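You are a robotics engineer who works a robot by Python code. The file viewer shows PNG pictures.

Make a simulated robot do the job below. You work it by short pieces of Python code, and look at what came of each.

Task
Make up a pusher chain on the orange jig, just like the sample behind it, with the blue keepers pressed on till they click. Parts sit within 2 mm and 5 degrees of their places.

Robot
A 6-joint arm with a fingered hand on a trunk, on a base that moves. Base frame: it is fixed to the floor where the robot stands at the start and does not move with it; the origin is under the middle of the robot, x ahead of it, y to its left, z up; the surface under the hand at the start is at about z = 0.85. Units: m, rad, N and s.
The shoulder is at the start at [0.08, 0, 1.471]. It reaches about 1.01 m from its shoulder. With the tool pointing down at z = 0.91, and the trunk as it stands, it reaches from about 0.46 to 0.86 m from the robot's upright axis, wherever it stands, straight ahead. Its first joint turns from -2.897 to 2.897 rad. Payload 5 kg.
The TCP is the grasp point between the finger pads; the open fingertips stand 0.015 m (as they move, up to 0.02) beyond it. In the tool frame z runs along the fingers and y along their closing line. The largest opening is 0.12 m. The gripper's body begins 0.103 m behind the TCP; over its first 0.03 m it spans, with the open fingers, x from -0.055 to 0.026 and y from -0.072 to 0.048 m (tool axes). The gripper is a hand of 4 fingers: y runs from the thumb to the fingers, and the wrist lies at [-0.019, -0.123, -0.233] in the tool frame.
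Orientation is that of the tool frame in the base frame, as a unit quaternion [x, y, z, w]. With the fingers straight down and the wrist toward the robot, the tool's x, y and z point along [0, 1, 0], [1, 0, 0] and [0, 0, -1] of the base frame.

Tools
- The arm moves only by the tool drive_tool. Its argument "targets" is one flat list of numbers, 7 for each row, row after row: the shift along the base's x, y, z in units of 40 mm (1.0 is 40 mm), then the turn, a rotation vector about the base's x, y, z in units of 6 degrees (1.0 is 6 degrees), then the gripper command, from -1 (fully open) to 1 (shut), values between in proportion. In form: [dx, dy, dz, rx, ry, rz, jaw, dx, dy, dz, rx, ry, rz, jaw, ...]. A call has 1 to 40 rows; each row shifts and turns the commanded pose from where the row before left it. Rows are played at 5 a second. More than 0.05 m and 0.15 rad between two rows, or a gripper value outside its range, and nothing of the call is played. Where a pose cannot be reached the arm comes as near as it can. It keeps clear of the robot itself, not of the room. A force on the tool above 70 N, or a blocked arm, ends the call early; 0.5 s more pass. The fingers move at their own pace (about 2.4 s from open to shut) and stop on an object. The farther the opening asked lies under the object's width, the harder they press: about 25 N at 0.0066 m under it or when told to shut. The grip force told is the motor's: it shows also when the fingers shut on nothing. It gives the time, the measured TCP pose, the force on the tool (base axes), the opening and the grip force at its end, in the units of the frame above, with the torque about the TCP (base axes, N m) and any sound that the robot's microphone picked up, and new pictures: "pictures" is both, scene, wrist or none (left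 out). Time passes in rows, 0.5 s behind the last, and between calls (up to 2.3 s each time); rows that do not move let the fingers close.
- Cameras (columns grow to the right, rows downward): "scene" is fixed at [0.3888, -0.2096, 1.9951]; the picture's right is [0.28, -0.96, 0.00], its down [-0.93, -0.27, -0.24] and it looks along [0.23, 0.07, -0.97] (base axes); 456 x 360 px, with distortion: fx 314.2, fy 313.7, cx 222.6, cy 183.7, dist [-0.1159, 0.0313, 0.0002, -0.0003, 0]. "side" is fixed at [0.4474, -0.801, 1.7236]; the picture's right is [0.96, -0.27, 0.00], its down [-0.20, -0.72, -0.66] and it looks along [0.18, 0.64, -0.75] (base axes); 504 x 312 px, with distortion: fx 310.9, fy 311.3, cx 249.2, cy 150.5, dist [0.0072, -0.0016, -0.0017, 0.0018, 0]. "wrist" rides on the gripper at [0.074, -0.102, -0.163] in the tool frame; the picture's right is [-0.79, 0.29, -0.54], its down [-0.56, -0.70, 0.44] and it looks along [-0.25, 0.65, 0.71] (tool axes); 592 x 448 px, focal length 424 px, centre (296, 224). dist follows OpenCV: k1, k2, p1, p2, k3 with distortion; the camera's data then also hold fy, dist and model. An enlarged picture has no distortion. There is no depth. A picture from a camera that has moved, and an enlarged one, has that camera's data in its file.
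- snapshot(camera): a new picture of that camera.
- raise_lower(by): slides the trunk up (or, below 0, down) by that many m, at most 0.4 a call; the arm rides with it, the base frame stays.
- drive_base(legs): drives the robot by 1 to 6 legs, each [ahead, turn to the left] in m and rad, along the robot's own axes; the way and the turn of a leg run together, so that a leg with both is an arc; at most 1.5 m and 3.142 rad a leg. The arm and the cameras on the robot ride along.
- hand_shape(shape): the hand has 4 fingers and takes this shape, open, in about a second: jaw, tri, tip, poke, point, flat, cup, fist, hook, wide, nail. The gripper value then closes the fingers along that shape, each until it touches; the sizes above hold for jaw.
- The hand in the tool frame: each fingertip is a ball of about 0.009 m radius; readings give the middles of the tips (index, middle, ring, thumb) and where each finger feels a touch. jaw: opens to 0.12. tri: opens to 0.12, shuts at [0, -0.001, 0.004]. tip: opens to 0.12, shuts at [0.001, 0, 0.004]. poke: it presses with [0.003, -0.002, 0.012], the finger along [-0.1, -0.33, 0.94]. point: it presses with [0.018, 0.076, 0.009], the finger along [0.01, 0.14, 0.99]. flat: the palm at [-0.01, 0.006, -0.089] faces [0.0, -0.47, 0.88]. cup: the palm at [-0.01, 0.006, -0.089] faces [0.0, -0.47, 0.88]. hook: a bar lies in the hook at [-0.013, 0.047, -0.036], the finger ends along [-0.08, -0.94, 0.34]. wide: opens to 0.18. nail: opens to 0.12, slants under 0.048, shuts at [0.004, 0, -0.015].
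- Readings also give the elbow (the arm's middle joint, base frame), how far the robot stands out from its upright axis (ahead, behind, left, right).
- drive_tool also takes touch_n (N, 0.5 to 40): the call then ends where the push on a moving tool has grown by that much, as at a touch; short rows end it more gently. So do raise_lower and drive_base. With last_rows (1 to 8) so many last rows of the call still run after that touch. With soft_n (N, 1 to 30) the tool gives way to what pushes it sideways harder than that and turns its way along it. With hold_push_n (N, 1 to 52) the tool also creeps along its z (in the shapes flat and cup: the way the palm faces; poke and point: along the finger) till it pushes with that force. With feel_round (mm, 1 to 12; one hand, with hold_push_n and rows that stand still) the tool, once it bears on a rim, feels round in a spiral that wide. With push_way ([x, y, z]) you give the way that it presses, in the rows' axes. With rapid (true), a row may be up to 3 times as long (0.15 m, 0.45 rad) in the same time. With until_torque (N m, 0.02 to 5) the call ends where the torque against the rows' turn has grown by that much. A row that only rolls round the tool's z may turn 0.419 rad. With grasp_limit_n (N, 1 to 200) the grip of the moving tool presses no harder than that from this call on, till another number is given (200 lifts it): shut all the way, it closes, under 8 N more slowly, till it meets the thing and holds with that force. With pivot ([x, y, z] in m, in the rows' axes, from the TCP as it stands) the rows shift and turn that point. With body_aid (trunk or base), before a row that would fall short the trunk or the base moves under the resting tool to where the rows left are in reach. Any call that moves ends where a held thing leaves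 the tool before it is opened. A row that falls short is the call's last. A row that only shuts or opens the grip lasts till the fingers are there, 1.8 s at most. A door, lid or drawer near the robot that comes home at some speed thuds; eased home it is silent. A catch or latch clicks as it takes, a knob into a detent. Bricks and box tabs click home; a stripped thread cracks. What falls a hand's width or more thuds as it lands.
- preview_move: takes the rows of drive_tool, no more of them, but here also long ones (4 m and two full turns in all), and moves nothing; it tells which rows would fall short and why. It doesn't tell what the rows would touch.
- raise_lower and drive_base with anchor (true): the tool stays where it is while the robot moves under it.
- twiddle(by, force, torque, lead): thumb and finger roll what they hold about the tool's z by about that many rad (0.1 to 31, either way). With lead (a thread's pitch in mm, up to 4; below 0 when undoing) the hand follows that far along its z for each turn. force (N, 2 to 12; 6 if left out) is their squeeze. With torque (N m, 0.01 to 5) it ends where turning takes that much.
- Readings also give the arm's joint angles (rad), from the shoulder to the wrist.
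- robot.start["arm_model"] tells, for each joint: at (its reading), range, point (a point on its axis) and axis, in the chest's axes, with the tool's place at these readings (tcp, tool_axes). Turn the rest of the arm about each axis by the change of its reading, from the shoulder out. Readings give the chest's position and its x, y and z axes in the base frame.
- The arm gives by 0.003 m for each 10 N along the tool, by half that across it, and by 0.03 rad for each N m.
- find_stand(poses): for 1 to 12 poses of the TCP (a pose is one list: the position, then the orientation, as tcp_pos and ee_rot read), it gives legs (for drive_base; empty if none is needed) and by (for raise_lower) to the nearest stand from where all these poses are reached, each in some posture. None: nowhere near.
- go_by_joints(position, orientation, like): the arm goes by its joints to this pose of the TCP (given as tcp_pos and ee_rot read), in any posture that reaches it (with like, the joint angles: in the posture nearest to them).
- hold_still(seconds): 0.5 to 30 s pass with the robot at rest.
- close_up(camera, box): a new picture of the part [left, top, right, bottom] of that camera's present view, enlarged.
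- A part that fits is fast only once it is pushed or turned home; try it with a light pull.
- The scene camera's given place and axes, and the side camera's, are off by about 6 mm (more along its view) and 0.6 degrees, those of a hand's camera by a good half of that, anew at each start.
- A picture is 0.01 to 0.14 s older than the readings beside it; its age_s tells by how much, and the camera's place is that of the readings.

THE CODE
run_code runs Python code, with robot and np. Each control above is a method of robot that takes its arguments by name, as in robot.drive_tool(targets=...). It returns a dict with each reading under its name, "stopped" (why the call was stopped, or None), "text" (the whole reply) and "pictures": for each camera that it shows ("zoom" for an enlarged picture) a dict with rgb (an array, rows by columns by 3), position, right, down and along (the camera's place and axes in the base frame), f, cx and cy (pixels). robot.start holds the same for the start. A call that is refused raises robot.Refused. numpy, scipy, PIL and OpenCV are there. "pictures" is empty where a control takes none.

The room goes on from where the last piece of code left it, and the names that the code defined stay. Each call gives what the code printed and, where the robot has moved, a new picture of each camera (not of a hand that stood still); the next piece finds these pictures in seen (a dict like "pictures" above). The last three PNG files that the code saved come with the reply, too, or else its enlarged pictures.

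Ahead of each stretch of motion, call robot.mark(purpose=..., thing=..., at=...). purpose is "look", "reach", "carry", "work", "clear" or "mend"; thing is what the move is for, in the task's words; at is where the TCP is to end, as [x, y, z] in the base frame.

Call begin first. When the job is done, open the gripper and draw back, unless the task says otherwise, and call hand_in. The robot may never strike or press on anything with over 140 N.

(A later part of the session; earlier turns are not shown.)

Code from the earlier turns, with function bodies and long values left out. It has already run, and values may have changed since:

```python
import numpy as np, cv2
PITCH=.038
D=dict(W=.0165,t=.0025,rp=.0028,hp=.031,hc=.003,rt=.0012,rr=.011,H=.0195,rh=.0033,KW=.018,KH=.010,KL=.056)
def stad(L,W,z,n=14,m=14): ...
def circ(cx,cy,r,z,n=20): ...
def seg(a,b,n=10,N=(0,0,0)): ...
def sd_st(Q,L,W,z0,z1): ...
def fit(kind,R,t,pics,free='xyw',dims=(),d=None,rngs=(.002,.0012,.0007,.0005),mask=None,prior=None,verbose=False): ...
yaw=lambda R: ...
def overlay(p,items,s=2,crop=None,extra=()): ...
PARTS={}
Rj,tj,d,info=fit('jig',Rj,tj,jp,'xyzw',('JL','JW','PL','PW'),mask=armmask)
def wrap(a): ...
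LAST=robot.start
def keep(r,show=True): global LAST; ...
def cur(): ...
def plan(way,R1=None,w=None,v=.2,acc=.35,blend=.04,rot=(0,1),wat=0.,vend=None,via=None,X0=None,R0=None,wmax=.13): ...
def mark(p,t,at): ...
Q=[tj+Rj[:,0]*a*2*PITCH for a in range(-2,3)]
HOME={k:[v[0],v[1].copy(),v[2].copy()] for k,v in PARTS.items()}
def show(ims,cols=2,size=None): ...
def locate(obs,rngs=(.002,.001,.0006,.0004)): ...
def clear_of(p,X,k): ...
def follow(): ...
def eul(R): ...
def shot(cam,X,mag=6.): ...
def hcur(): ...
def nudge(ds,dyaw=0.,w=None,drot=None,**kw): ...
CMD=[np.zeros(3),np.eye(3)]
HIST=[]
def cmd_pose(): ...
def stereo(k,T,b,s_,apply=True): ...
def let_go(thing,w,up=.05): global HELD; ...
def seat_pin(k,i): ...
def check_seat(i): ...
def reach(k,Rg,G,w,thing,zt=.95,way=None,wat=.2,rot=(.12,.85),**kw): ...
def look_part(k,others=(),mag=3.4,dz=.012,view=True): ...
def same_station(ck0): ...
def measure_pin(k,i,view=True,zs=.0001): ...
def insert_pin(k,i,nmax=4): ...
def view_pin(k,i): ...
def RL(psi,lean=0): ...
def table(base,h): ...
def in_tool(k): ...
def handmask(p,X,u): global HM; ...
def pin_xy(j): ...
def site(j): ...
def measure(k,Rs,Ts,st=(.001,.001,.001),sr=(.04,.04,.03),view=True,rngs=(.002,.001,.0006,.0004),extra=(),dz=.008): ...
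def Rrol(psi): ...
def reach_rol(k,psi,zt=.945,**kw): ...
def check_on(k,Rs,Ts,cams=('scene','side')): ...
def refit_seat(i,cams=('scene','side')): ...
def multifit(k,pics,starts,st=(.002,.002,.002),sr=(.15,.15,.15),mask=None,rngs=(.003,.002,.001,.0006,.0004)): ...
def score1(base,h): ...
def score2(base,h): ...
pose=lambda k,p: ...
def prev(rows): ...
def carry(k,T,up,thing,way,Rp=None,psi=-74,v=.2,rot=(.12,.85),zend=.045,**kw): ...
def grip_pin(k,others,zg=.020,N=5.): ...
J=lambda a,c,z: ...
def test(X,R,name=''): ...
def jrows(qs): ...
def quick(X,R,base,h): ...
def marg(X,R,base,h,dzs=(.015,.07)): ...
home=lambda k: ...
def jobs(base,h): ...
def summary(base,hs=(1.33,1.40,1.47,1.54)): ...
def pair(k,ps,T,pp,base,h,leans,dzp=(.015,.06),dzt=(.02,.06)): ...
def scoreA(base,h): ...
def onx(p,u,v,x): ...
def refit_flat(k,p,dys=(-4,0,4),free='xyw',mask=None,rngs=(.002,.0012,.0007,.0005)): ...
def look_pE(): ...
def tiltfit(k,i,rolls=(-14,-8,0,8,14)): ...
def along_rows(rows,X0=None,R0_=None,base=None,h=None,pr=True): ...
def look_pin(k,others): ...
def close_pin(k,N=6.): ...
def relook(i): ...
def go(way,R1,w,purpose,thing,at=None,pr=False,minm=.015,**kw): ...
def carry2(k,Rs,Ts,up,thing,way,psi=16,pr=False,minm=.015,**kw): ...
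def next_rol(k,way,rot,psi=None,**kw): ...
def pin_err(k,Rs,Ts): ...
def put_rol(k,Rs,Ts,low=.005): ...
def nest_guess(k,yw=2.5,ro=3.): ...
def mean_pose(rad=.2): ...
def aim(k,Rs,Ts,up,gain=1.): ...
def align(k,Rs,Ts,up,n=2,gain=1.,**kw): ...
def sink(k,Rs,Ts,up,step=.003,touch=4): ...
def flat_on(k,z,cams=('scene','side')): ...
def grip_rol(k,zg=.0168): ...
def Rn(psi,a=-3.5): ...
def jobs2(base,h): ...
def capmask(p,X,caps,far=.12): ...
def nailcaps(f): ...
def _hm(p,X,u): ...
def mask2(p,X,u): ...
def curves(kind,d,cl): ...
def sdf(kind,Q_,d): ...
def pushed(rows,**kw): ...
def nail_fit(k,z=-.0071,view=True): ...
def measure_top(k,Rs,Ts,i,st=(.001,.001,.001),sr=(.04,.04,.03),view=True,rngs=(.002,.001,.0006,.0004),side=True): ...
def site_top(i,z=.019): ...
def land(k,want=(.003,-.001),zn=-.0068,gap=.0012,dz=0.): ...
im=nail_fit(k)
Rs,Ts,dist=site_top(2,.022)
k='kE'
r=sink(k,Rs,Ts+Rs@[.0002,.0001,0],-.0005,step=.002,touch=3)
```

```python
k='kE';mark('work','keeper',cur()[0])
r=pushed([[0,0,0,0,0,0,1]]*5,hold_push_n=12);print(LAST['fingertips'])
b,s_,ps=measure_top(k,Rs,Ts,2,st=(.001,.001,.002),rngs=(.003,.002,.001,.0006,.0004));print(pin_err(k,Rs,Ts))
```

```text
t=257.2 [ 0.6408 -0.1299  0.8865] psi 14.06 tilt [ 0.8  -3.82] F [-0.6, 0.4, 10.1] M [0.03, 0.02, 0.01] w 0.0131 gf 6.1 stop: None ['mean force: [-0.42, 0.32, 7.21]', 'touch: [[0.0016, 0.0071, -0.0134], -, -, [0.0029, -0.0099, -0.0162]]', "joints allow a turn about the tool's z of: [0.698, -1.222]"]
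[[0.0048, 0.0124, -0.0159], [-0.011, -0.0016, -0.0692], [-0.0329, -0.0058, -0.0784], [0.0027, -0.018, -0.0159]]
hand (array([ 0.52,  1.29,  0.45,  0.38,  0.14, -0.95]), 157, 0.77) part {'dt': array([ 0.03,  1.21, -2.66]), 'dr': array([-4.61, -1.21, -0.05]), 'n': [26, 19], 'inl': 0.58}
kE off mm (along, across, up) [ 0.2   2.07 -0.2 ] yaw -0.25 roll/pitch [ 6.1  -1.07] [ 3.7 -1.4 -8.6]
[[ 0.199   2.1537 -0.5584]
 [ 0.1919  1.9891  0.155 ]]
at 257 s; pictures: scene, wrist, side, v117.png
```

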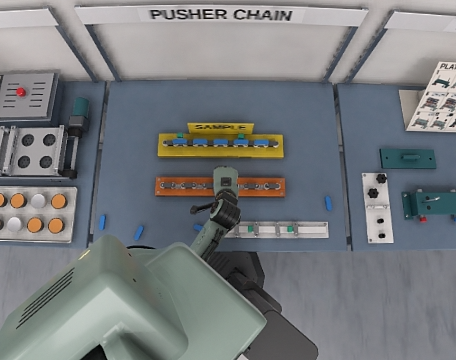

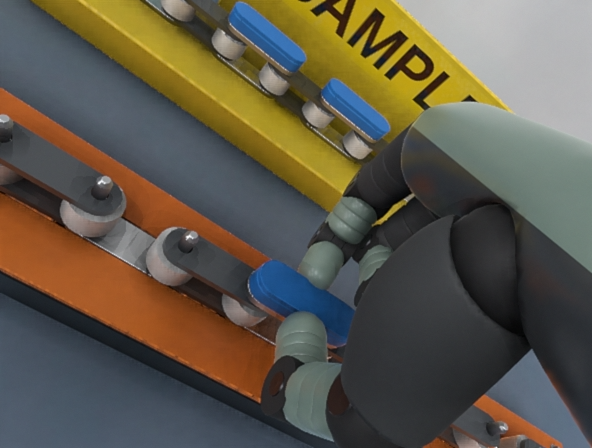

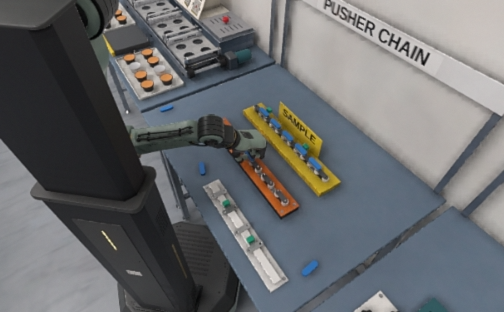

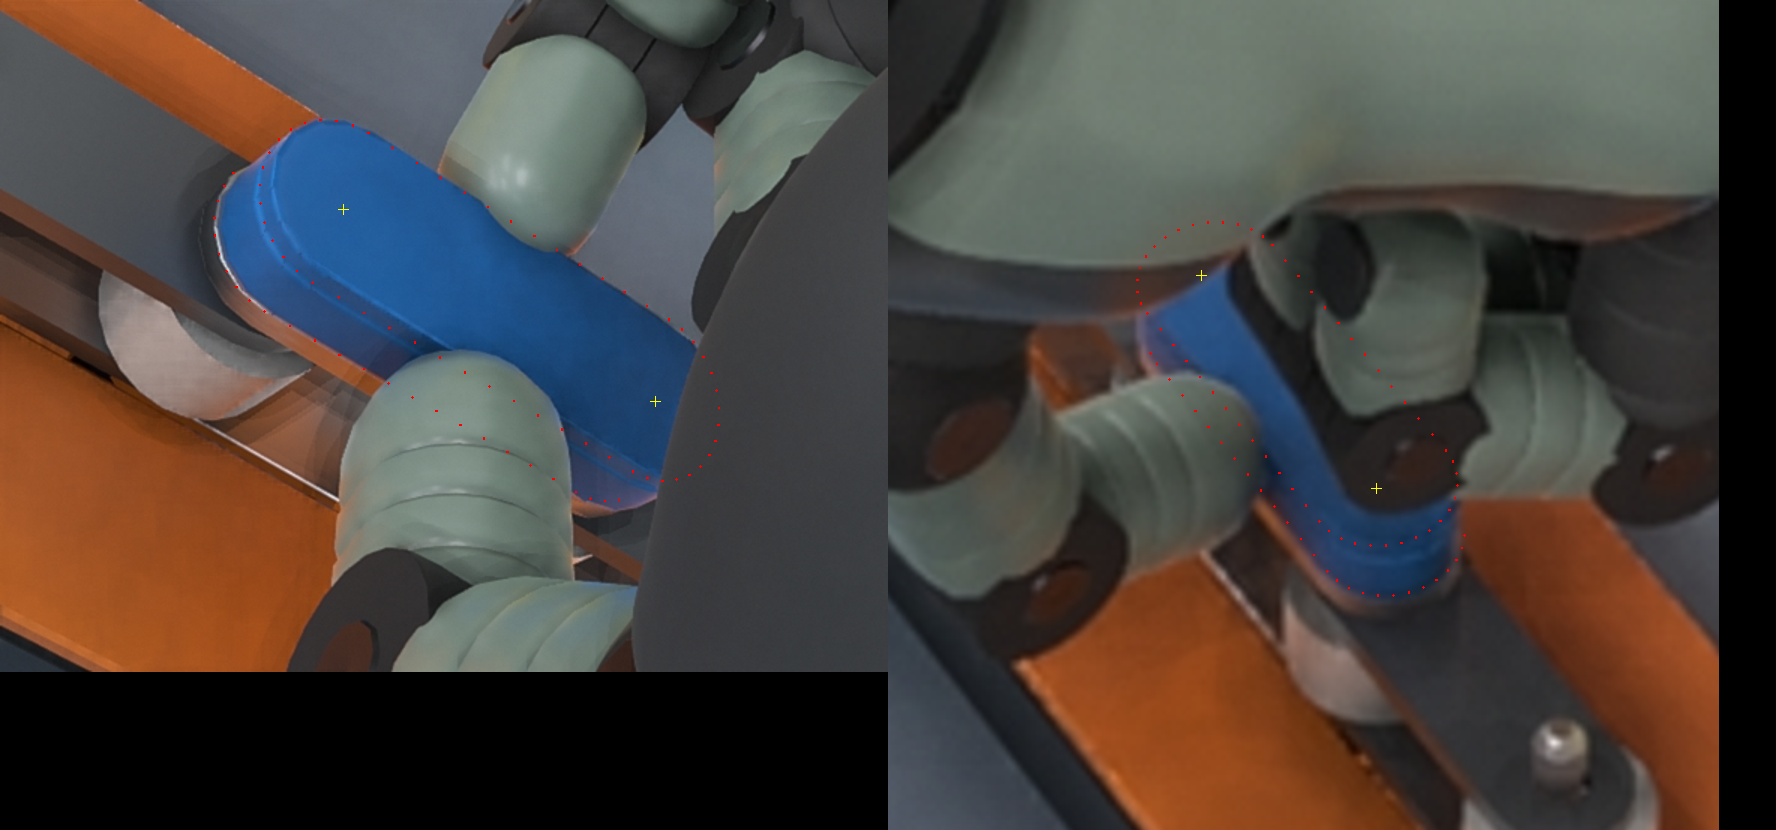

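```python
k='kE';c=Ts-Rs[:,0]*.03+[0,0,-.008]
before=[shot('wrist',c,4),shot('side',Ts+Rs[:,0]*.03+[0,0,-.008])]
r=nudge([[0,0,.003],[0,0,.0025],[0,0,0],[0,0,0],[0,0,0]]);print(LAST['fingertips'])
after=[shot('wrist',c,4),shot('side',Ts+Rs[:,0]*.03+[0,0,-.008])]
print(locate([(shot('wrist',np.r_[Ts[:2],tj[2]]-Rj[:,0]*.045,2.4),'jig'),(shot('wrist',PARTS['rB'][2]+[0,0,.012],3.4),'rB')],(.003,.0015,.0008,.0005)))
show([overlay(before[0],[PARTS['rD']],1.4),overlay(before[1],[PARTS['rC']],6,(Ts+Rs[:,0]*.03+[0,0,-.008],.04)),overlay(after[0],[PARTS['rD']],1.4),overlay(after[1],[PARTS['rC']],6,(Ts+Rs[:,0]*.03+[0,0,-.008],.04))])
```

```text
t=258.5 [ 0.6403 -0.1304  0.8884] psi 14.15 tilt [ 0.87 -3.73] F [0.1, 0.8, 2.7] M [-0.04, 0.02, -0.03] w 0.0108 gf 5.8 stop: None ['mean force: [-0.17, 0.49, 2.7]', 'touch: [[0.0036, 0.0069, -0.0143], -, -, [0.0026, -0.01, -0.0157]]', "joints allow a turn about the tool's z of: [1.745, -1.222]"]
[[0.0044, 0.0122, -0.0139], [-0.011, -0.0016, -0.0692], [-0.0329, -0.0058, -0.0784], [0.0012, -0.0178, -0.016]]
(array([ 1.35,  0.89,  0.78, -0.87, -0.09,  0.65]), 146, 0.73)
at 259 s; pictures: scene, wrist, side, v118.png
```

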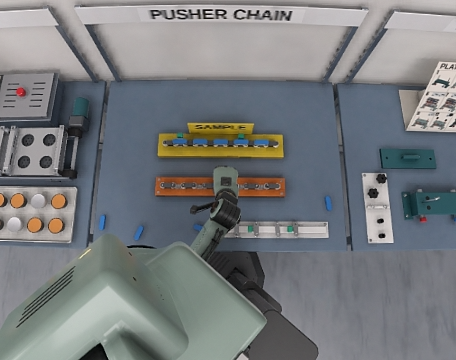

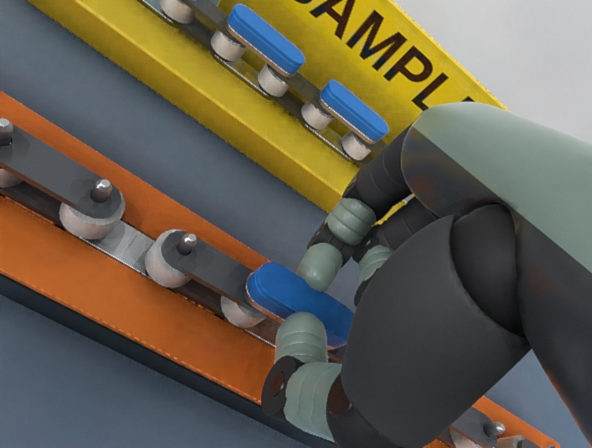

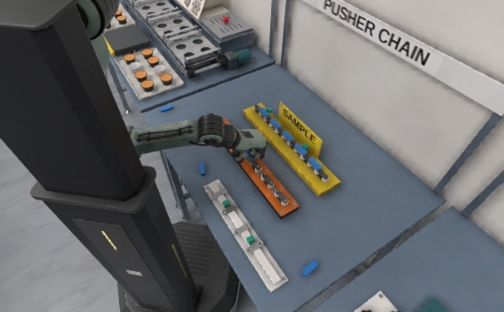

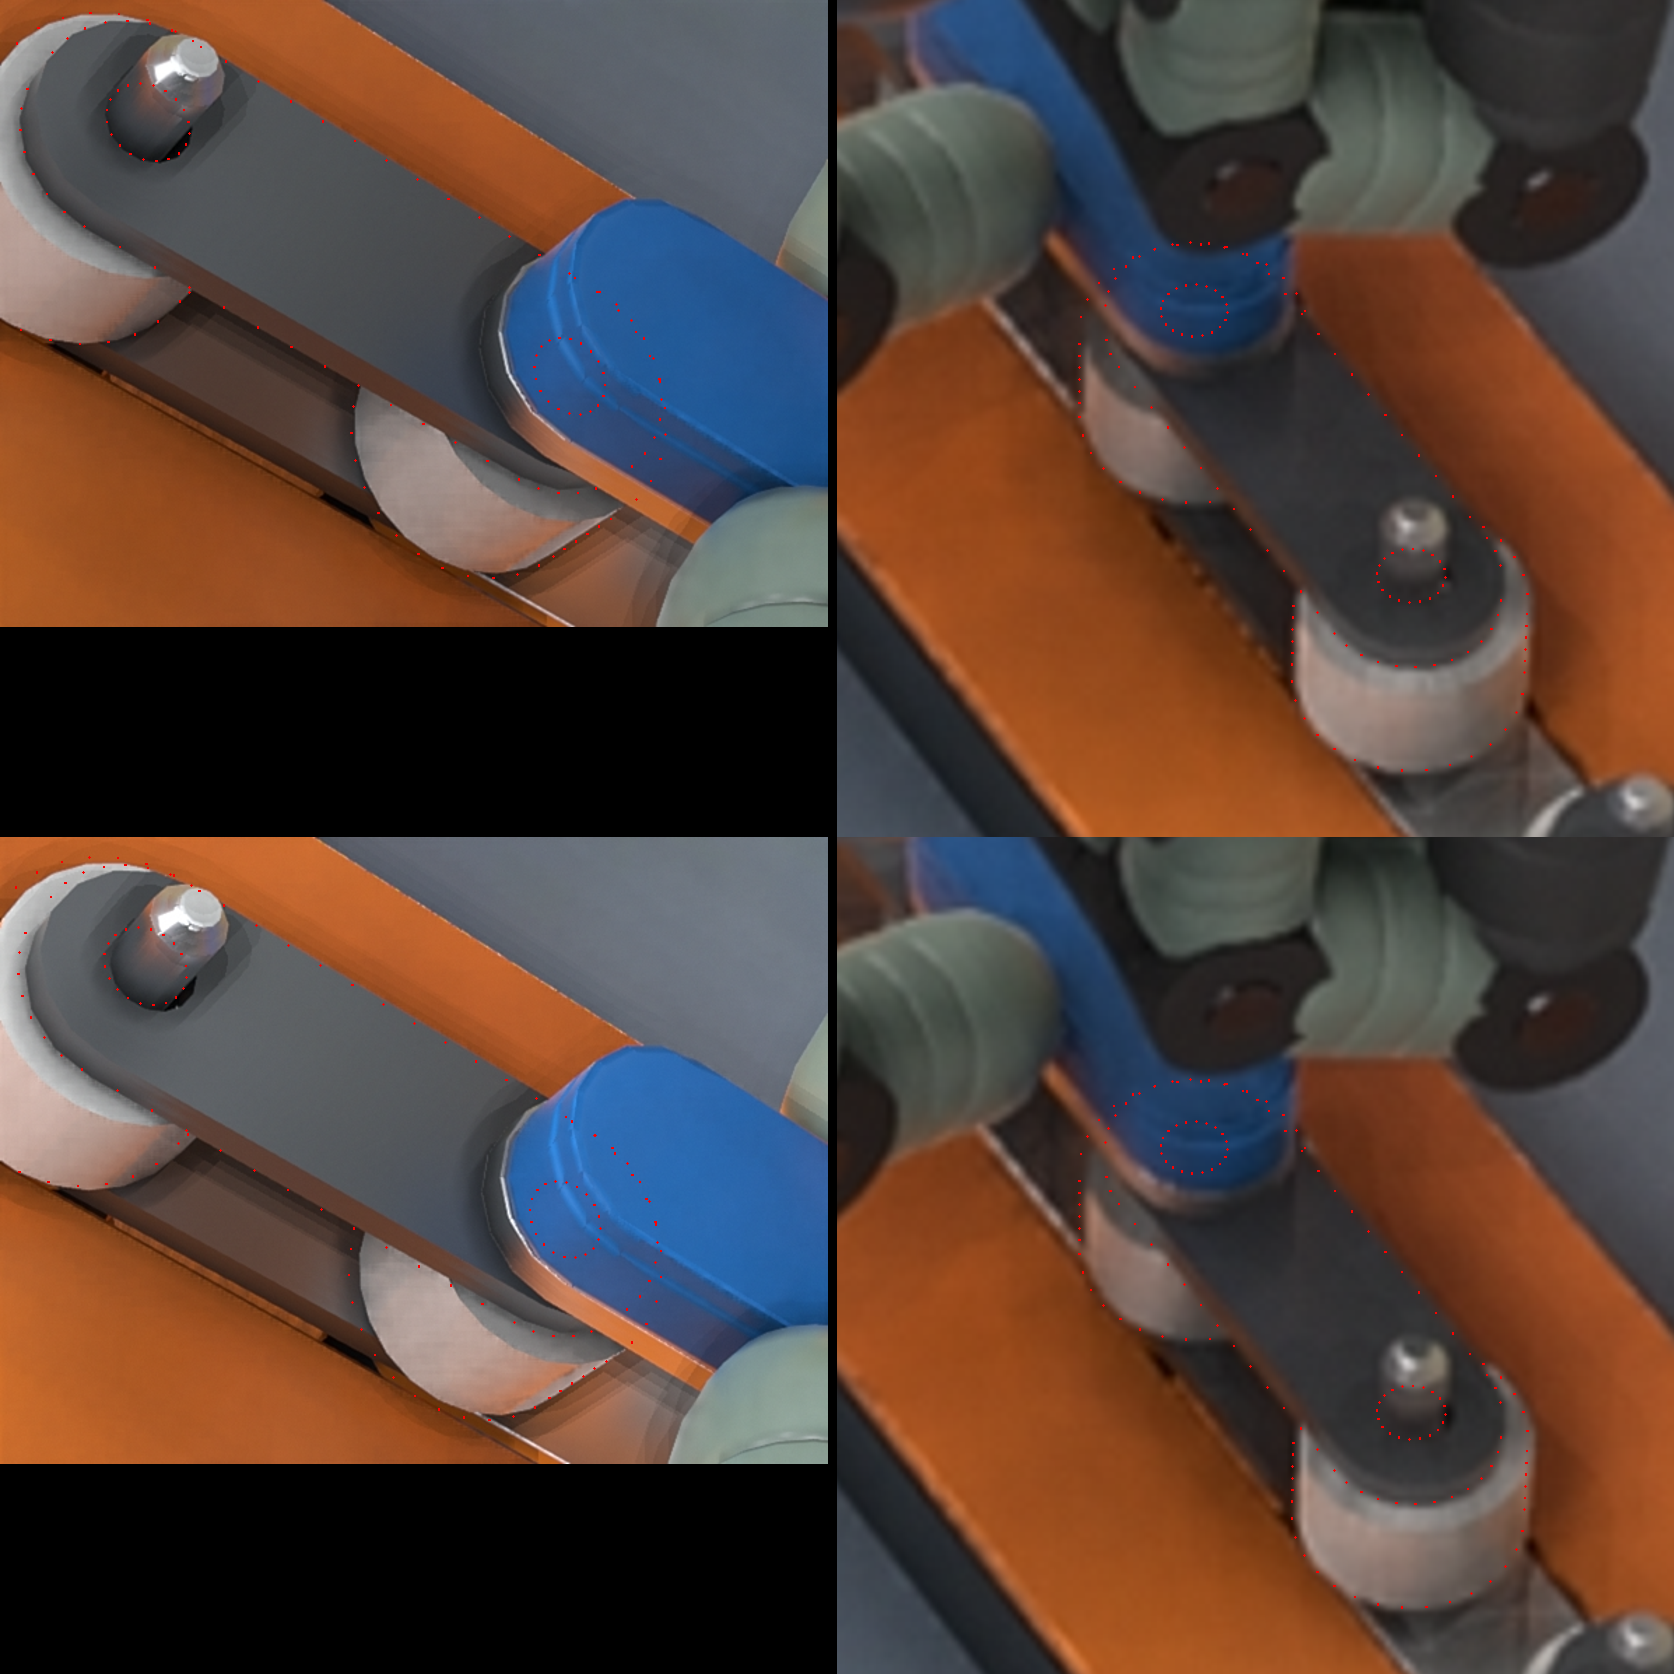

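```python
r=nudge([[0,0,.002],[0,0,.0016],[0,0,0],[0,0,0],[0,0,0]]);print(LAST['fingertips'])
after=[shot('wrist',c,4),shot('side',Ts+Rs[:,0]*.03+[0,0,-.008])]
print(locate([(shot('wrist',np.r_[Ts[:2],tj[2]]-Rj[:,0]*.045,2.4),'jig'),(shot('wrist',PARTS['rB'][2]+[0,0,.012],3.4),'rB')],(.003,.0015,.0008,.0005)),hcur()[0])
show([overlay(after[0],[PARTS['rD']],1.4),overlay(after[1],[PARTS['rC']],6,(Ts+Rs[:,0]*.03+[0,0,-.008],.04))])
```

```text
t=259.6 [ 0.6418 -0.1295  0.8901] psi 14.15 tilt [ 0.78 -3.66] F [-0.1, 0.2, -1.3] M [-0.01, -0.02, 0.0] w 0.0105 gf 6.1 stop: None ['mean force: [-0.18, -0.06, -1.4]', 'touch: [[0.0049, 0.0071, -0.0147], -, -, [0.0033, -0.0103, -0.0162]]', "joints allow a turn about the tool's z of: [1.745, -1.222]"]
[[0.005, 0.0135, -0.014], [-0.011, -0.0016, -0.0692], [-0.0329, -0.0058, -0.0784], [0.0029, -0.0179, -0.0162]]
(array([-0.06,  0.59,  0.82, -0.58,  0.11,  0.9 ]), 147, 0.82) [ 0.6414 -0.1286  0.8909]
at 260 s; pictures: scene, wrist, side, v119.png
```

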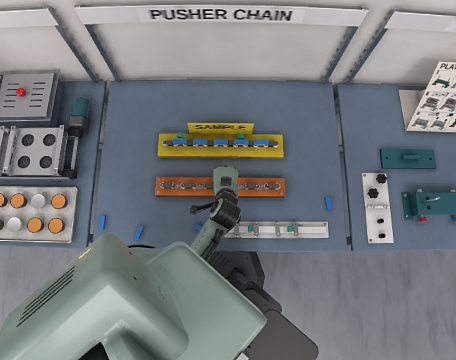

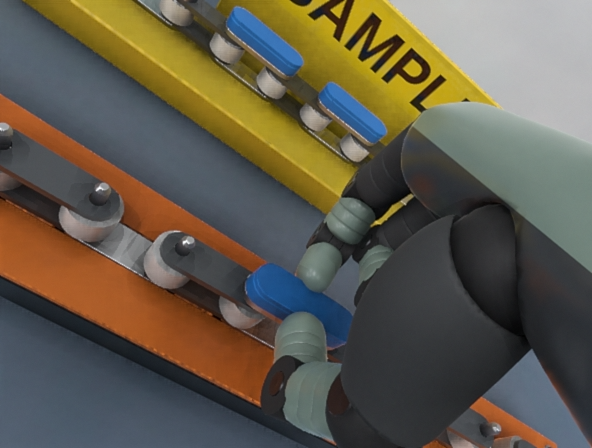

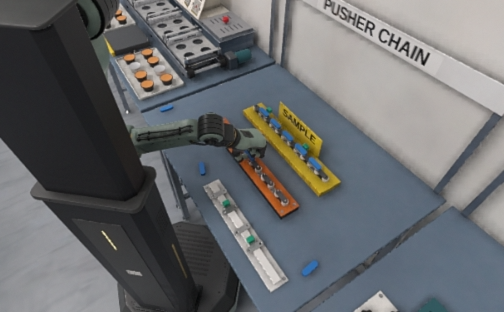

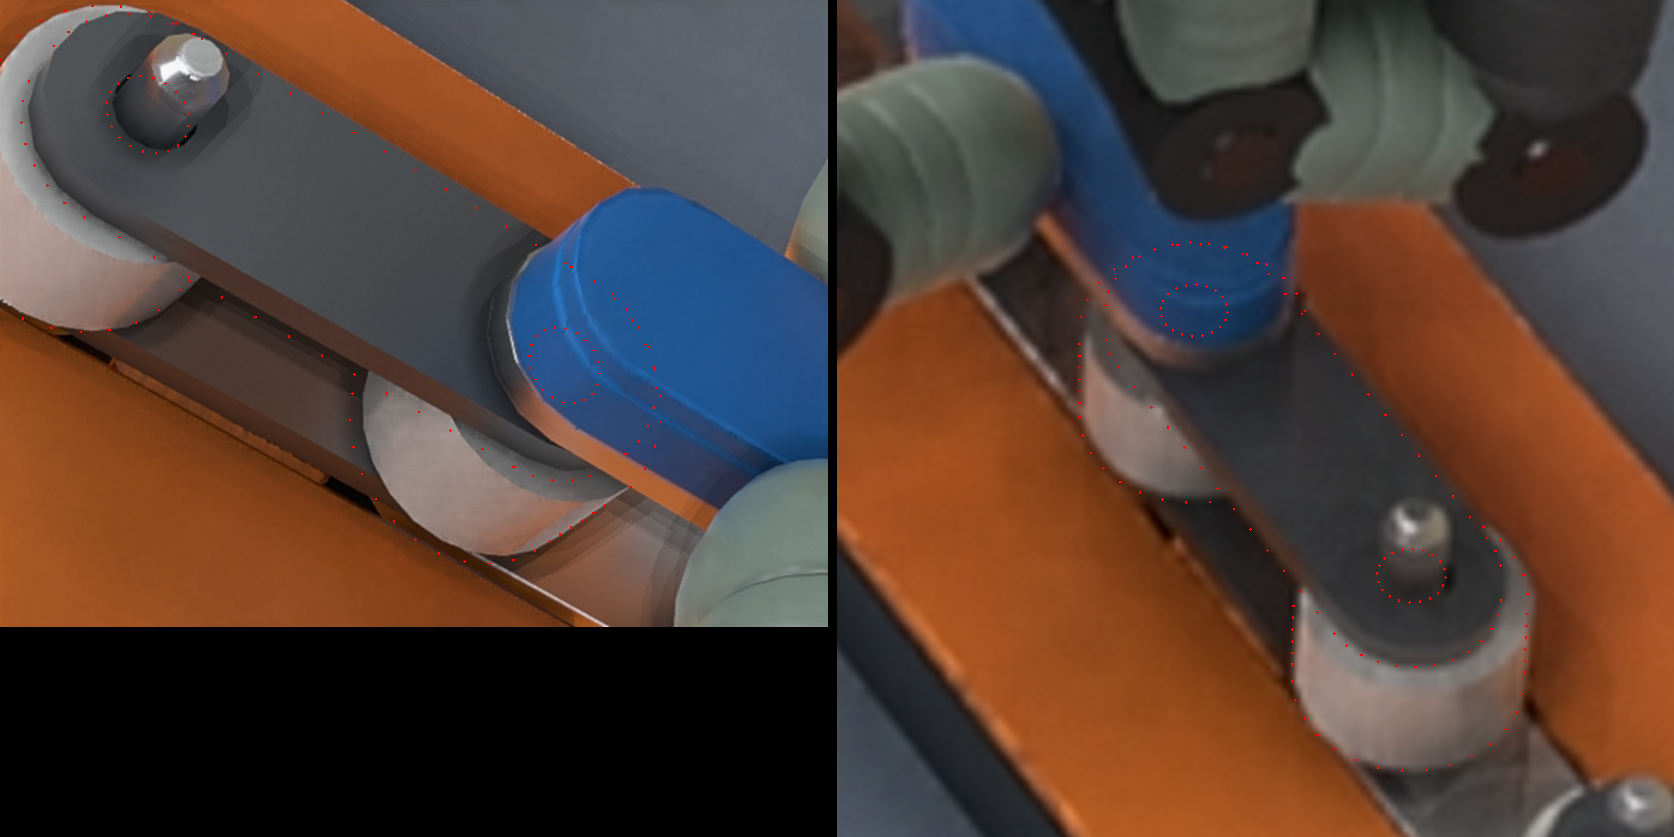

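```python
for kk in('kA','kB','kC','kD'): HOME[kk]=['keep',PARTS[kk][1].copy(),PARTS[kk][2].copy()]
def dog_grip(k):
    _,R,t=PARTS[k];Rg=Rn(wrap(yaw(R)+90),-2);return t+R@[0,D['gy'],.004]-Rg@[.0037,-.0012,-.0068],Rg
def jobs3(base,h):
    m={}
    for k in('t2','t4'): m[k]=marg(*dog_grip(k),base,h,(0,.065))
    for k,p in(('t1',-74),('t3',-69),('kA',104),('kB',85),('kC',-2),('kD',-67)):
        m[k]=max(marg(home(k),Rn(a,-2),base,h,(-.007,.065)) for a in(p,wrap(p+180)) if -100<a<125)
    for i in (0,1,3,4): m['q%d'%i]=marg(Q[i],Rn(16,-2),base,h,(.012,.07))
    return m
c=np.array([*LAST['chest position'][:2],LAST['robot x, y, heading'][2]]);out=[]
for phi in np.arange(26,60,2.):
  for L in np.arange(.26,.42,.01):
    x,y=c[:2]-L*np.array([np.cos(np.radians(phi)),np.sin(np.radians(phi))])
    for nm,hd in (('arc',2*phi-np.degrees(c[2])),('turn+back',phi)):
      for h in (1.50,1.53,1.555):
        m=jobs3((x,y,np.radians(hd)),h);out.append((min(m.values()),nm,phi,L,x,y,hd,h,m))
out.sort(key=lambda a:-a[0])
for nm in('arc','turn+back'):
    for o in [o for o in out if o[1]==nm][:5]: print('%.3f'%o[0],o[1],np.round(o[2:8],3),' '.join('%s:%.2f'%a for a in o[8].items()))
```

```text
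0.072 arc [ 26.      0.27    0.024  -0.305 -13.317   1.555] t2:0.11 t4:0.07 t1:0.16 t3:0.24 kA:0.14 kB:0.25 kC:0.10 kD:0.38 q0:0.36 q1:0.34 q3:0.37 q4:0.43
0.062 arc [28.     0.27   0.029 -0.313 -9.317  1.555] t2:0.11 t4:0.06 t1:0.15 t3:0.23 kA:0.14 kB:0.25 kC:0.10 kD:0.42 q0:0.36 q1:0.35 q3:0.37 q4:0.42
0.053 arc [ 26.      0.26    0.033  -0.3   -13.317   1.555] t2:0.10 t4:0.05 t1:0.15 t3:0.22 kA:0.23 kB:0.23 kC:0.09 kD:0.43 q0:0.34 q1:0.32 q3:0.35 q4:0.40
0.053 arc [34.     0.28   0.035 -0.343  2.683  1.555] t2:0.12 t4:0.05 t1:0.16 t3:0.23 kA:0.05 kB:0.29 kC:0.09 kD:0.47 q0:0.40 q1:0.37 q3:0.37 q4:0.40
0.053 arc [30.     0.27   0.033 -0.321 -5.317  1.555] t2:0.11 t4:0.05 t1:0.15 t3:0.22 kA:0.15 kB:0.26 kC:0.09 kD:0.45 q0:0.37 q1:0.35 q3:0.36 q4:0.41
0.087 turn+back [32.     0.32  -0.004 -0.356 32.     1.53 ] t2:0.09 t4:0.09 t1:0.15 t3:0.33 kA:0.19 kB:0.39 kC:0.14 kD:0.22 q0:0.53 q1:0.49 q3:0.46 q4:0.47
0.087 turn+back [36.     0.3    0.024 -0.363 36.     1.555] t2:0.12 t4:0.10 t1:0.18 t3:0.27 kA:0.11 kB:0.35 kC:0.09 kD:0.27 q0:0.48 q1:0.43 q3:0.39 q4:0.40
0.086 turn+back [34.     0.3    0.018 -0.354 34.     1.555] t2:0.12 t4:0.10 t1:0.19 t3:0.27 kA:0.14 kB:0.34 kC:0.09 kD:0.21 q0:0.48 q1:0.43 q3:0.40 q4:0.42
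0.082 turn+back [38.     0.3    0.03  -0.371 38.     1.555] t2:0.12 t4:0.09 t1:0.17 t3:0.26 kA:0.08 kB:0.35 kC:0.09 kD:0.31 q0:0.48 q1:0.42 q3:0.38 q4:0.39
0.076 turn+back [34.     0.32   0.002 -0.365 34.     1.53 ] t2:0.09 t4:0.08 t1:0.14 t3:0.32 kA:0.16 kB:0.39 kC:0.14 kD:0.28 q0:0.53 q1:0.48 q3:0.45 q4:0.46
at 260 s; pictures: none, as the robot has not moved
```

```python
def sim_legs(c,legs):
    x,y,th=c
    for L,a in legs:
        ch=L*(np.sinc(a/2/np.pi));x+=ch*np.cos(th+a/2);y+=ch*np.sin(th+a/2);th+=a
    return x,y,th
legs=[[-.08,float(np.radians(30)-c[2])],[-.238,0.]];b3=sim_legs(c,legs);print(np.round(b3,3),{a:round(float(v),2) for a,v in jobs3(b3,1.54).items()})
print({(k,p):round(marg(home(k),RL(p),b3,1.54,(.016,.08)),2) for k,p in(('kA',14),('kB',-5),('kC',87),('kC',-93),('kD',23))},[round(marg(Q[i],RL(-74),b3,1.54,(.04,.08)),2) for i in(0,3)])
let_go('keeper',.028);PARTS['kE'][1:]=Rs.copy(),Ts.copy();KEEP={2:'kE'}
dz=1.54-LAST['chest position'][2]
r=keep(robot.raise_lower(by=float(dz)));print(LAST['chest position'])
ims=check_on('kE',Rs,Ts,('side',))
mark('reach','pusher plate',dog_grip('t4')[0])
r=keep(robot.drive_base(legs=legs));CMD[0],CMD[1]=cur();HIST.append((LAST['clock'],CMD[0].copy(),CMD[1].copy(),'base'))
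base3=(*LAST['chest position'][:2],LAST['robot x, y, heading'][2]);H3=LAST['chest position'][2];print(base3,H3,{a:round(float(v),2) for a,v in jobs3(base3,H3).items()})
show(ims+check_on('kE',Rs,Ts),3)
```

```text
[ 0.008 -0.363  0.524] {'t2': 0.1, 't4': 0.08, 't1': 0.15, 't3': 0.3, 'kA': 0.1, 'kB': 0.38, 'kC': 0.12, 'kD': 0.29, 'q0': 0.51, 'q1': 0.47, 'q3': 0.44, 'q4': 0.45}
{('kA', 14): np.float64(0.44), ('kB', -5): np.float64(0.39), ('kC', 87): np.float64(0.33), ('kC', -93): np.float64(-0.1), ('kD', 23): np.float64(0.27)} [np.float64(-0.3), np.float64(0.3)]
t=261.1 [ 0.6418 -0.1296  0.8906] psi 14.15 tilt [ 0.78 -3.66] F [0.5, 0.3, 0.3] M [0.01, 0.0, -0.04] w 0.0283 gf 0.1 stop: None ['mean force: [-0.03, -0.06, -0.53]', "joints allow a turn about the tool's z of: [1.745, -1.222]"]
t=262.7 [ 0.6417 -0.1299  0.9745] psi 14.15 tilt [ 0.78 -3.66] F [0.3, -0.2, -0.5] M [-0.01, 0.0, 0.03] w 0.0281 gf 0.1 stop: None []
[0.2667, -0.1871, 1.539]
kE 0.98 off mm (along, across, up) [0.25 0.7  0.81] yaw 0.40 roll/pitch [1.11 0.49]
t=266.9 [ 0.351  -0.5325  0.9765] psi -20.96 tilt [-1.48 -3.52] F [-0.4, -0.6, -0.1] M [0.01, -0.03, 0.0] w 0.0281 gf 0.1 stop: None []
(0.0097, -0.365, 0.533) 1.5395 {'t2': 0.1, 't4': 0.08, 't1': 0.15, 't3': 0.3, 'kA': 0.11, 'kB': 0.38, 'kC': 0.12, 'kD': 0.31, 'q0': 0.51, 'q1': 0.46, 'q3': 0.43, 'q4': 0.45}
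kE 0.9 off mm (along, across, up) [0.62 0.36 1.38] yaw 0.23 roll/pitch [0.98 0.37]
at 267 s; pictures: scene, wrist, side, v120.png
```

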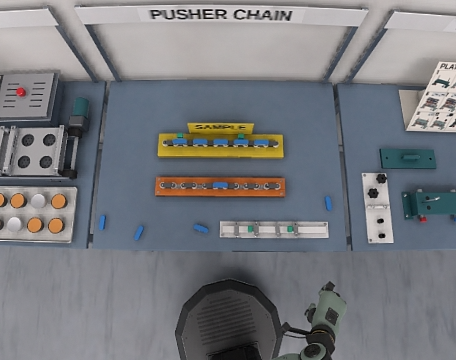

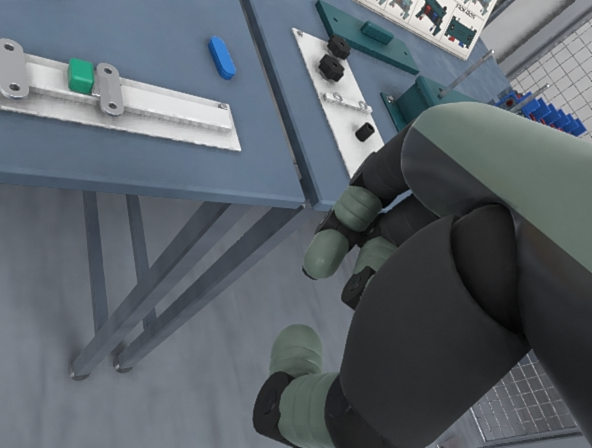

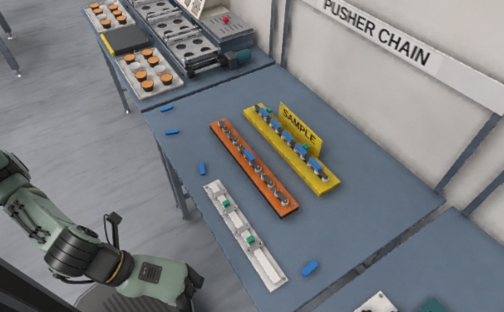

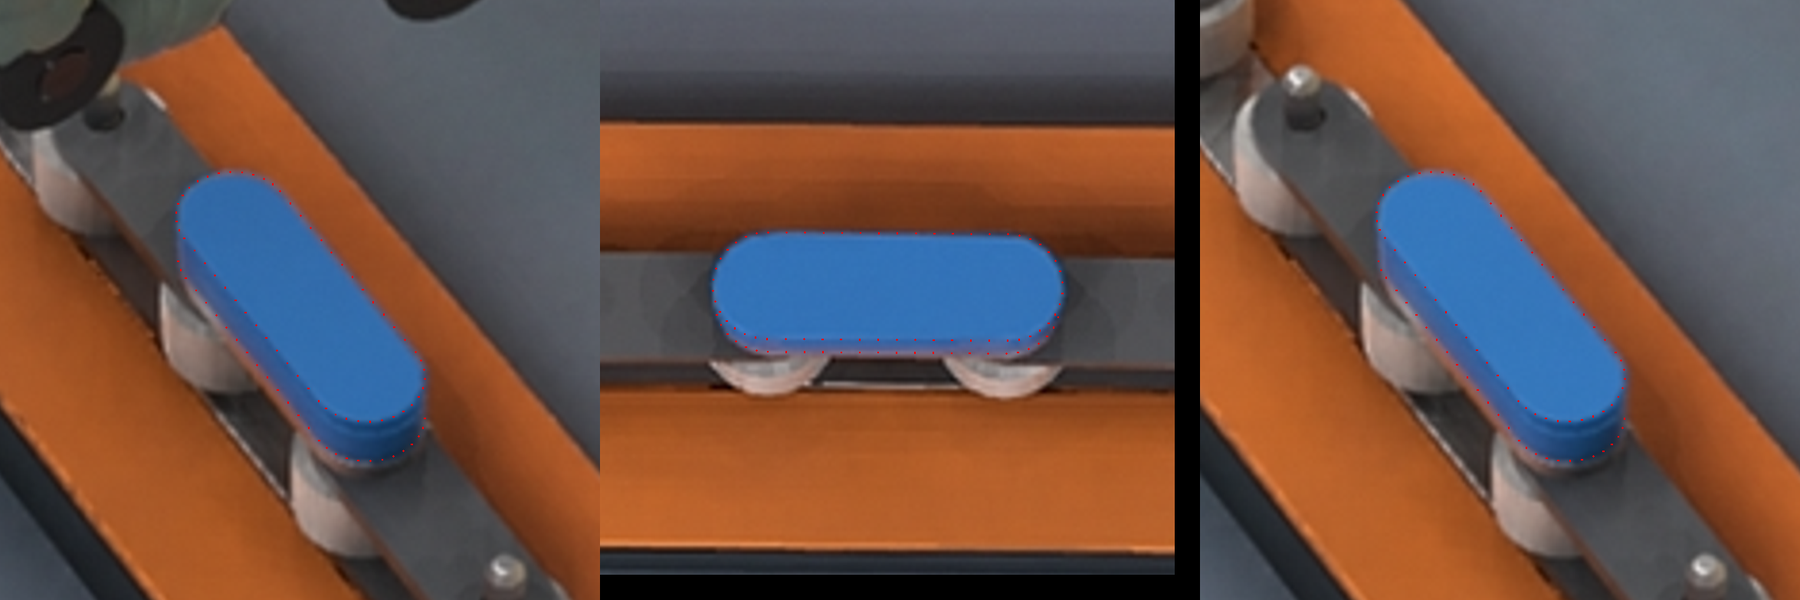

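```python
def free_fit(kind,R,t,key,ps=None,mask=None):
    ps=ps or [shot('scene',t),shot('side',t)]
    for rngs in((.003,.002,.001,.0006),(.001,.0006,.0004)):
        R,t,d,info=fit(kind,R,t,ps,'xyzw',rngs=rngs,mask=(lambda p,X,u:clear_of(p,X,key)) if mask is None else mask)
    return R,t,info,ps
ims=[]
for kk in('rA','rB','rD','rC','rE','rF','kE'):
    R,t,info,ps=free_fit(*PARTS[kk],kk);print(kk,np.round((t-tj)@Rj*1e3,2),round(yaw(R)-yaw(Rj),2),info['n'],round(info['inl'],2))
# sample
allm=lambda p,X,u:np.ones(len(X),bool)
best=[]
for ac in np.arange(.160,.172,.003):
    for al in(-.004,0,.004):
        R,t,info,ps=free_fit('keep',Rj,J(al,ac,tj[2]+.024),None,ps=best[0][4] if best else None,mask=allm);best.append((info['inl']*sum(info['n']),R,t,info,ps))
_,R,t,info,ps=max(best,key=lambda a:a[0]);print('sample mid keeper',np.round((t-tj)@Rj*1e3,2),yaw(R)-yaw(Rj),info['inl']);SK=(R,t)
for i in range(5): PARTS['sk%d'%i]=['keep',R,t+R[:,0]*(i-2)*.076]
for i in range(5):
    R_,t_,info,ps=free_fit(*PARTS['sk%d'%i],'sk%d'%i,mask=allm);PARTS['sk%d'%i][1:]=R_,t_;print('sk',i,np.round((t_-tj)@Rj*1e3,2),round(info['inl'],2))
for i in range(6):
    R_,t_,info,ps=free_fit('rol',R,t+R[:,0]*(i-2.5)*.076-[0,0,.023],'x');print('sr',i,np.round((t_-tj)@Rj*1e3,2),info['n'],round(info['inl'],2))
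    if i==3: ims+=[overlay(ps[1],[('rol',R_,t_),PARTS['sk2']],6,(t_+[0,0,.012]-R[:,0]*.02,.05))]
ims+=[overlay(shot('side',PARTS['rC'][2]),[PARTS['rC'],PARTS['kE']],6,(PARTS['rC'][2]+[0,0,.012]-R[:,0]*.02,.05))]
show(ims)
```

```text
rA [-190.16   -0.18   -0.23] -1.26 [141, 140] 0.91
rB [-114.24   -0.      0.1 ] 0.71 [129, 128] 0.93
rD [-37.79  -0.09   0.08] 0.34 [88, 85] 0.94
rC [37.94 -0.33 -0.06] -0.71 [88, 102] 0.96
rE [113.71  -0.52   0.06] 0.13 [132, 129] 0.95
rF [190.17   0.26  -0.03] -0.87 [141, 143] 0.96
kE [ 0.36 -0.11 23.31] 0.11 [74, 83] 0.84
sample mid keeper [  0.18 164.38  27.  ] -0.020807948284087274 0.8224852071005917
sk 0 [-151.86  164.54   26.51] 0.95
sk 1 [-75.83 164.45  26.85] 0.92
sk 2 [  0.04 164.49  26.68] 0.9
sk 3 [ 76.18 164.54  26.62] 0.89
sk 4 [152.12 164.45  26.66] 0.83
sr 0 [-189.81  164.73    3.44] [104, 94] 0.92
sr 1 [-113.81  164.66    3.75] [54, 63] 0.87
sr 2 [-37.95 164.76   3.63] [53, 64] 0.89
sr 3 [ 38.09 164.62   3.78] [54, 62] 0.87
sr 4 [114.1  164.71   3.57] [52, 63] 0.91
sr 5 [190.19 164.66   3.57] [103, 115] 0.95
at 267 s; pictures: v121.png
```

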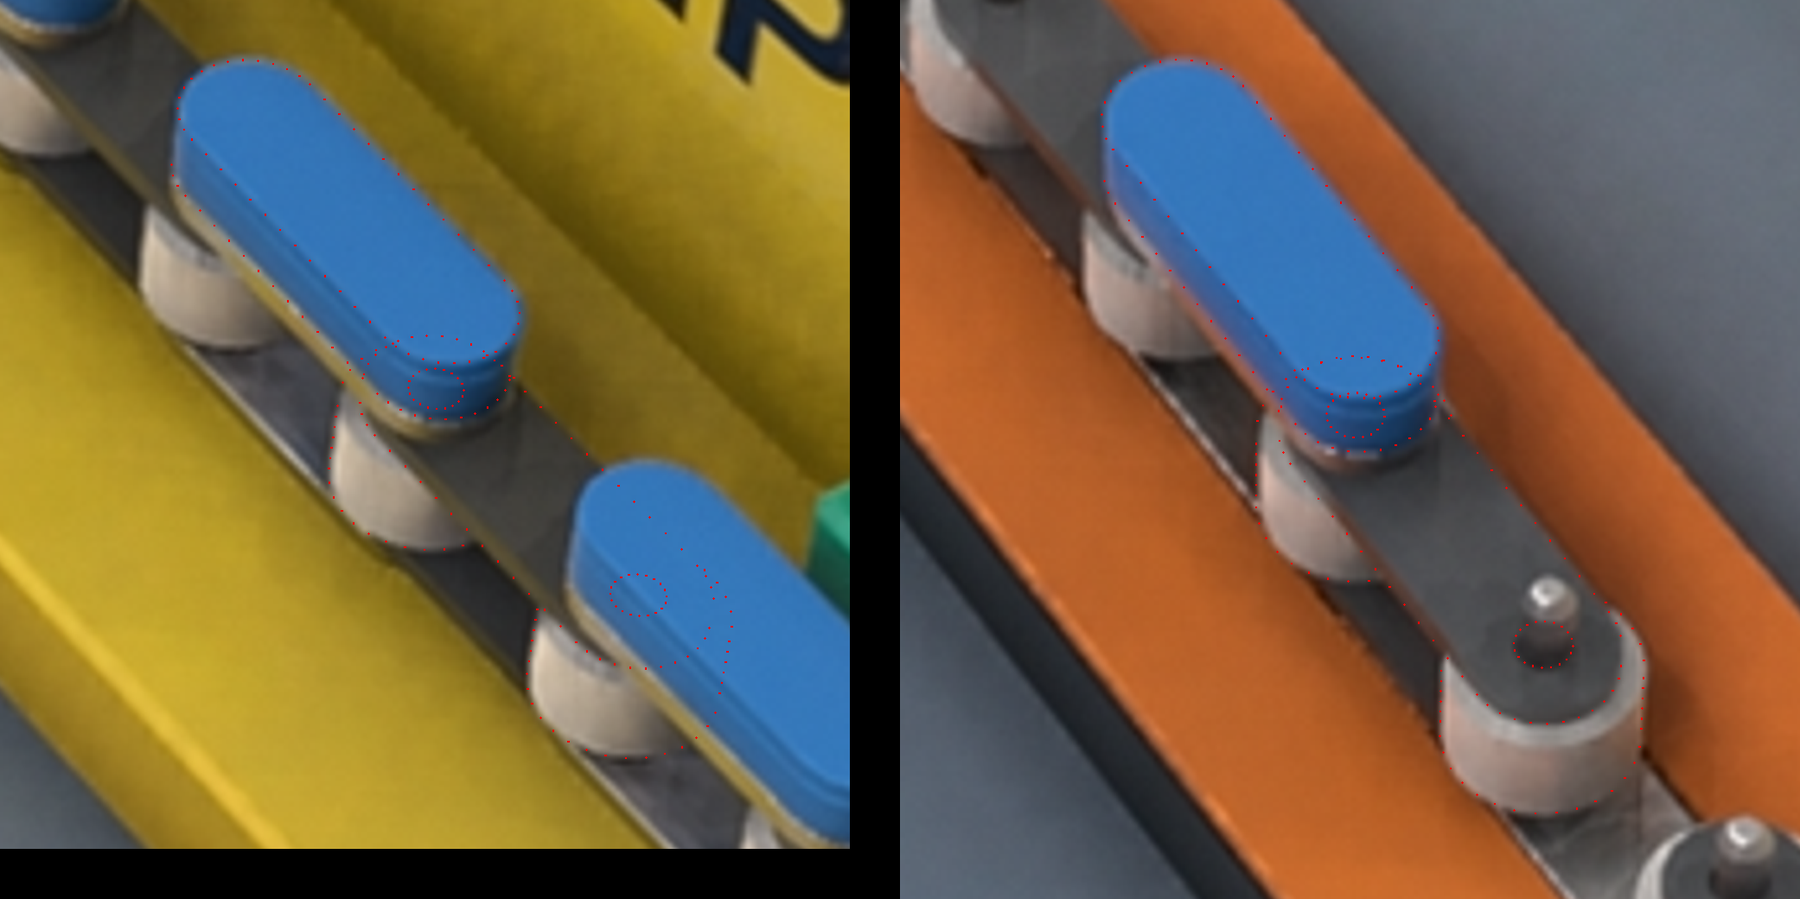

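```python
for i in range(5): del PARTS['sk%d'%i]
ZK=.0231
for kk in('rA','rB','rD','rC','rE','rF'): flat_on(kk,tj[2])
PARTS['kE'][1:]=site_top(2,ZK)[:2];PARTS['t5'][1:]=site_top(2)[:2]
_c5=curves
def curves(kind,d,cl):
    if kind!='dog': return _c5(kind,d,cl)
    L=PITCH+d['W'];a=stad(L-.0003,d['W']-.0003,d['t']);b=stad(L,d['W'],0)
    kp=~((a[0][:,1]>0)&(abs(a[0][:,0])<.0135));a=[x[kp] for x in a];b=[x[kp] for x in b]
    C=[(*a,'all' if np.linalg.norm(cl)<.5 else 'far'),(*b,'near')]+[(*circ(s,0,d['rht'],d['t'],20),'all') for s in(PITCH/2,-PITCH/2)]
    x=d['gl']/2;y0=d['gy']-d['gw']/2;y1=d['gy']+d['gw']/2;c=d['gc'];z=d['gz']
    for (p,q,N) in (([-x+2*c,y1],[x-2*c,y1],(0,1,0)),([-x+2*c,y0],[x-2*c,y0],(0,-1,0)),([x,y0+2*c],[x,y1-2*c],(1,0,0)),([-x,y0+2*c],[-x,y1-2*c],(-1,0,0))):
        o=-np.array(N[:2])*c
        C+=[(*seg([*(p+o*.5),z-c*.5],[*(q+o*.5),z-c*.5],8,N),'far'),(*seg([*p,d['t']+c*.5],[*q,d['t']+c*.5],8,N),'near')]
    return C
_sdf2=sdf
def sdf(kind,Q_,d):
    if kind!='dog': return _sdf2(kind,Q_,d)
    c=d['gc'];s=sd_st(Q_,PITCH+d['W']-.0005,d['W']-.0005,0,d['t']-.0001)
    s=np.minimum(s,np.max(abs(Q_-[0,d['gy'],(d['gz']-c)/2])-[d['gl']/2-c*.7,d['gw']/2-c*.7,(d['gz']-c)/2],-1))
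    return np.minimum(s,np.max(abs(Q_-[0,.015,.0014])-[d['gl']/2-.0005,.015,.0014],-1))
D['gc']=.0015
ims=[]
for kk in('t2','t4'):
    ps=[shot('scene',PARTS[kk][2]),shot('side',PARTS[kk][2])]
    R,t,d,info=fit(*PARTS[kk],ps,'xyw',dims=('gy','gl','gw','gz'),rngs=(.002,.001,.0006,.0004));PARTS[kk][1:]=R,t;print(kk,t,yaw(R),{a:round(d[a]*1e3,2) for a in('gy','gl','gw','gz')},info['inl'])
    ims+=[overlay(p,[('dog',R,t,d)],5,(t+R@[0,.01,0],.04)) for p in ps]
    for a in('gy','gl','gw','gz'): D[a]=float(d[a])
for kk in('t1','t3'): refit_flat(kk,[shot('scene',PARTS[kk][2]),shot('side',PARTS[kk][2])],mask=allm)
k='t4';G,Rg=dog_grip(k);X0,_=cmd_pose();Gh=G+[0,0,.017]
rows=plan([np.r_[G[:2],.93],Gh],Rg,.028,rot=(.1,.85),vend=(.015,.06),X0=X0,R0=cmd_pose()[1],blend=.04);along_rows(rows);show(ims,2);prev(rows)
```

```text
rA [143, 142] 0.89 [-190.06   -0.25    0.  ] -1.26
rB [129, 128] 0.93 [-114.27    0.03    0.  ] 0.72
rD [88, 84] 0.94 [-37.81  -0.07   0.  ] 0.36
rC [88, 102] 0.95 [37.95 -0.35  0.  ] -0.71
rE [131, 129] 0.95 [113.69  -0.5    0.  ] 0.14
rF [141, 143] 0.96 [190.18   0.26   0.  ] -0.88
t2 [ 0.5258 -0.2959  0.8632] 16.299648454649272 {'gy': np.float64(22.7), 'gl': np.float64(22.44), 'gw': np.float64(16.08), 'gz': np.float64(16.12)} 0.7456896551724138
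t4 [ 0.5665 -0.4337  0.8632] 16.264982766519136 {'gy': np.float64(23.07), 'gl': np.float64(22.65), 'gw': np.float64(16.58), 'gz': np.float64(15.47)} 0.7796610169491526
scores [119, 119, 119, 120, 120] moved [ 0.07 -0.03  0.  ] -0.01
scores [130, 129, 131, 130, 128] moved [0.09 0.04 0.  ] 0.14
[ 0.357 -0.529  0.975] [ 308. -383.  102.] psi -21 m 0.13 1.15
[ 0.374 -0.519  0.971] [ 303. -364.   98.] psi -21 m 0.11 1.15
[ 0.391 -0.509  0.968] [ 298. -344.   94.] psi -14 m 0.10 1.14
[ 0.404 -0.502  0.965] [ 295. -330.   91.] psi -7 m 0.10 1.14
[ 0.415 -0.495  0.962] [ 292. -317.   89.] psi -0 m 0.10 1.14
[ 0.425 -0.49   0.96 ] [ 289. -306.   87.] psi 7 m 0.11 1.13
[ 0.434 -0.484  0.958] [ 286. -296.   85.] psi 14 m 0.12 1.13
[ 0.443 -0.479  0.956] [ 284. -286.   83.] psi 21 m 0.14 1.13
[ 0.452 -0.474  0.954] [ 282. -276.   81.] psi 28 m 0.15 1.13
[ 0.46  -0.469  0.953] [ 279. -267.   79.] psi 36 m 0.17 1.13
[ 0.468 -0.464  0.951] [ 277. -257.   77.] psi 43 m 0.19 1.13
[ 0.477 -0.459  0.949] [ 275. -248.   75.] psi 50 m 0.21 1.14
[ 0.485 -0.454  0.947] [ 272. -238.   74.] psi 57 m 0.24 1.14
[ 0.494 -0.449  0.945] [ 270. -229.   72.] psi 64 m 0.20 1.15
[ 0.503 -0.444  0.943] [ 268. -219.   70.] psi 71 m 0.15 1.15
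[ 0.512 -0.439  0.941] [ 265. -208.   68.] psi 78 m 0.12 1.16
[ 0.522 -0.433  0.939] [ 262. -197.   65.] psi 86 m 0.09 1.17
[ 0.533 -0.427  0.936] [ 259. -185.   63.] psi 93 m 0.06 1.18
[ 0.545 -0.42   0.931] [ 256. -171.   58.] psi 100 m 0.06 1.19
[ 0.558 -0.412  0.917] [ 252. -156.   44.] psi 106 m 0.09 1.21
[ 0.563 -0.409  0.896] [ 251. -151.   23.] psi 106 m 0.17 1.21
[ 0.563 -0.409  0.884] [ 251. -151.   11.] psi 106 m 0.21 1.22
[ 0.563 -0.409  0.877] [ 251. -151.    4.] psi 106 m 0.23 1.22
23 rows; every row is in reach
at 267 s; pictures: scene, wrist, side, v122.png
```

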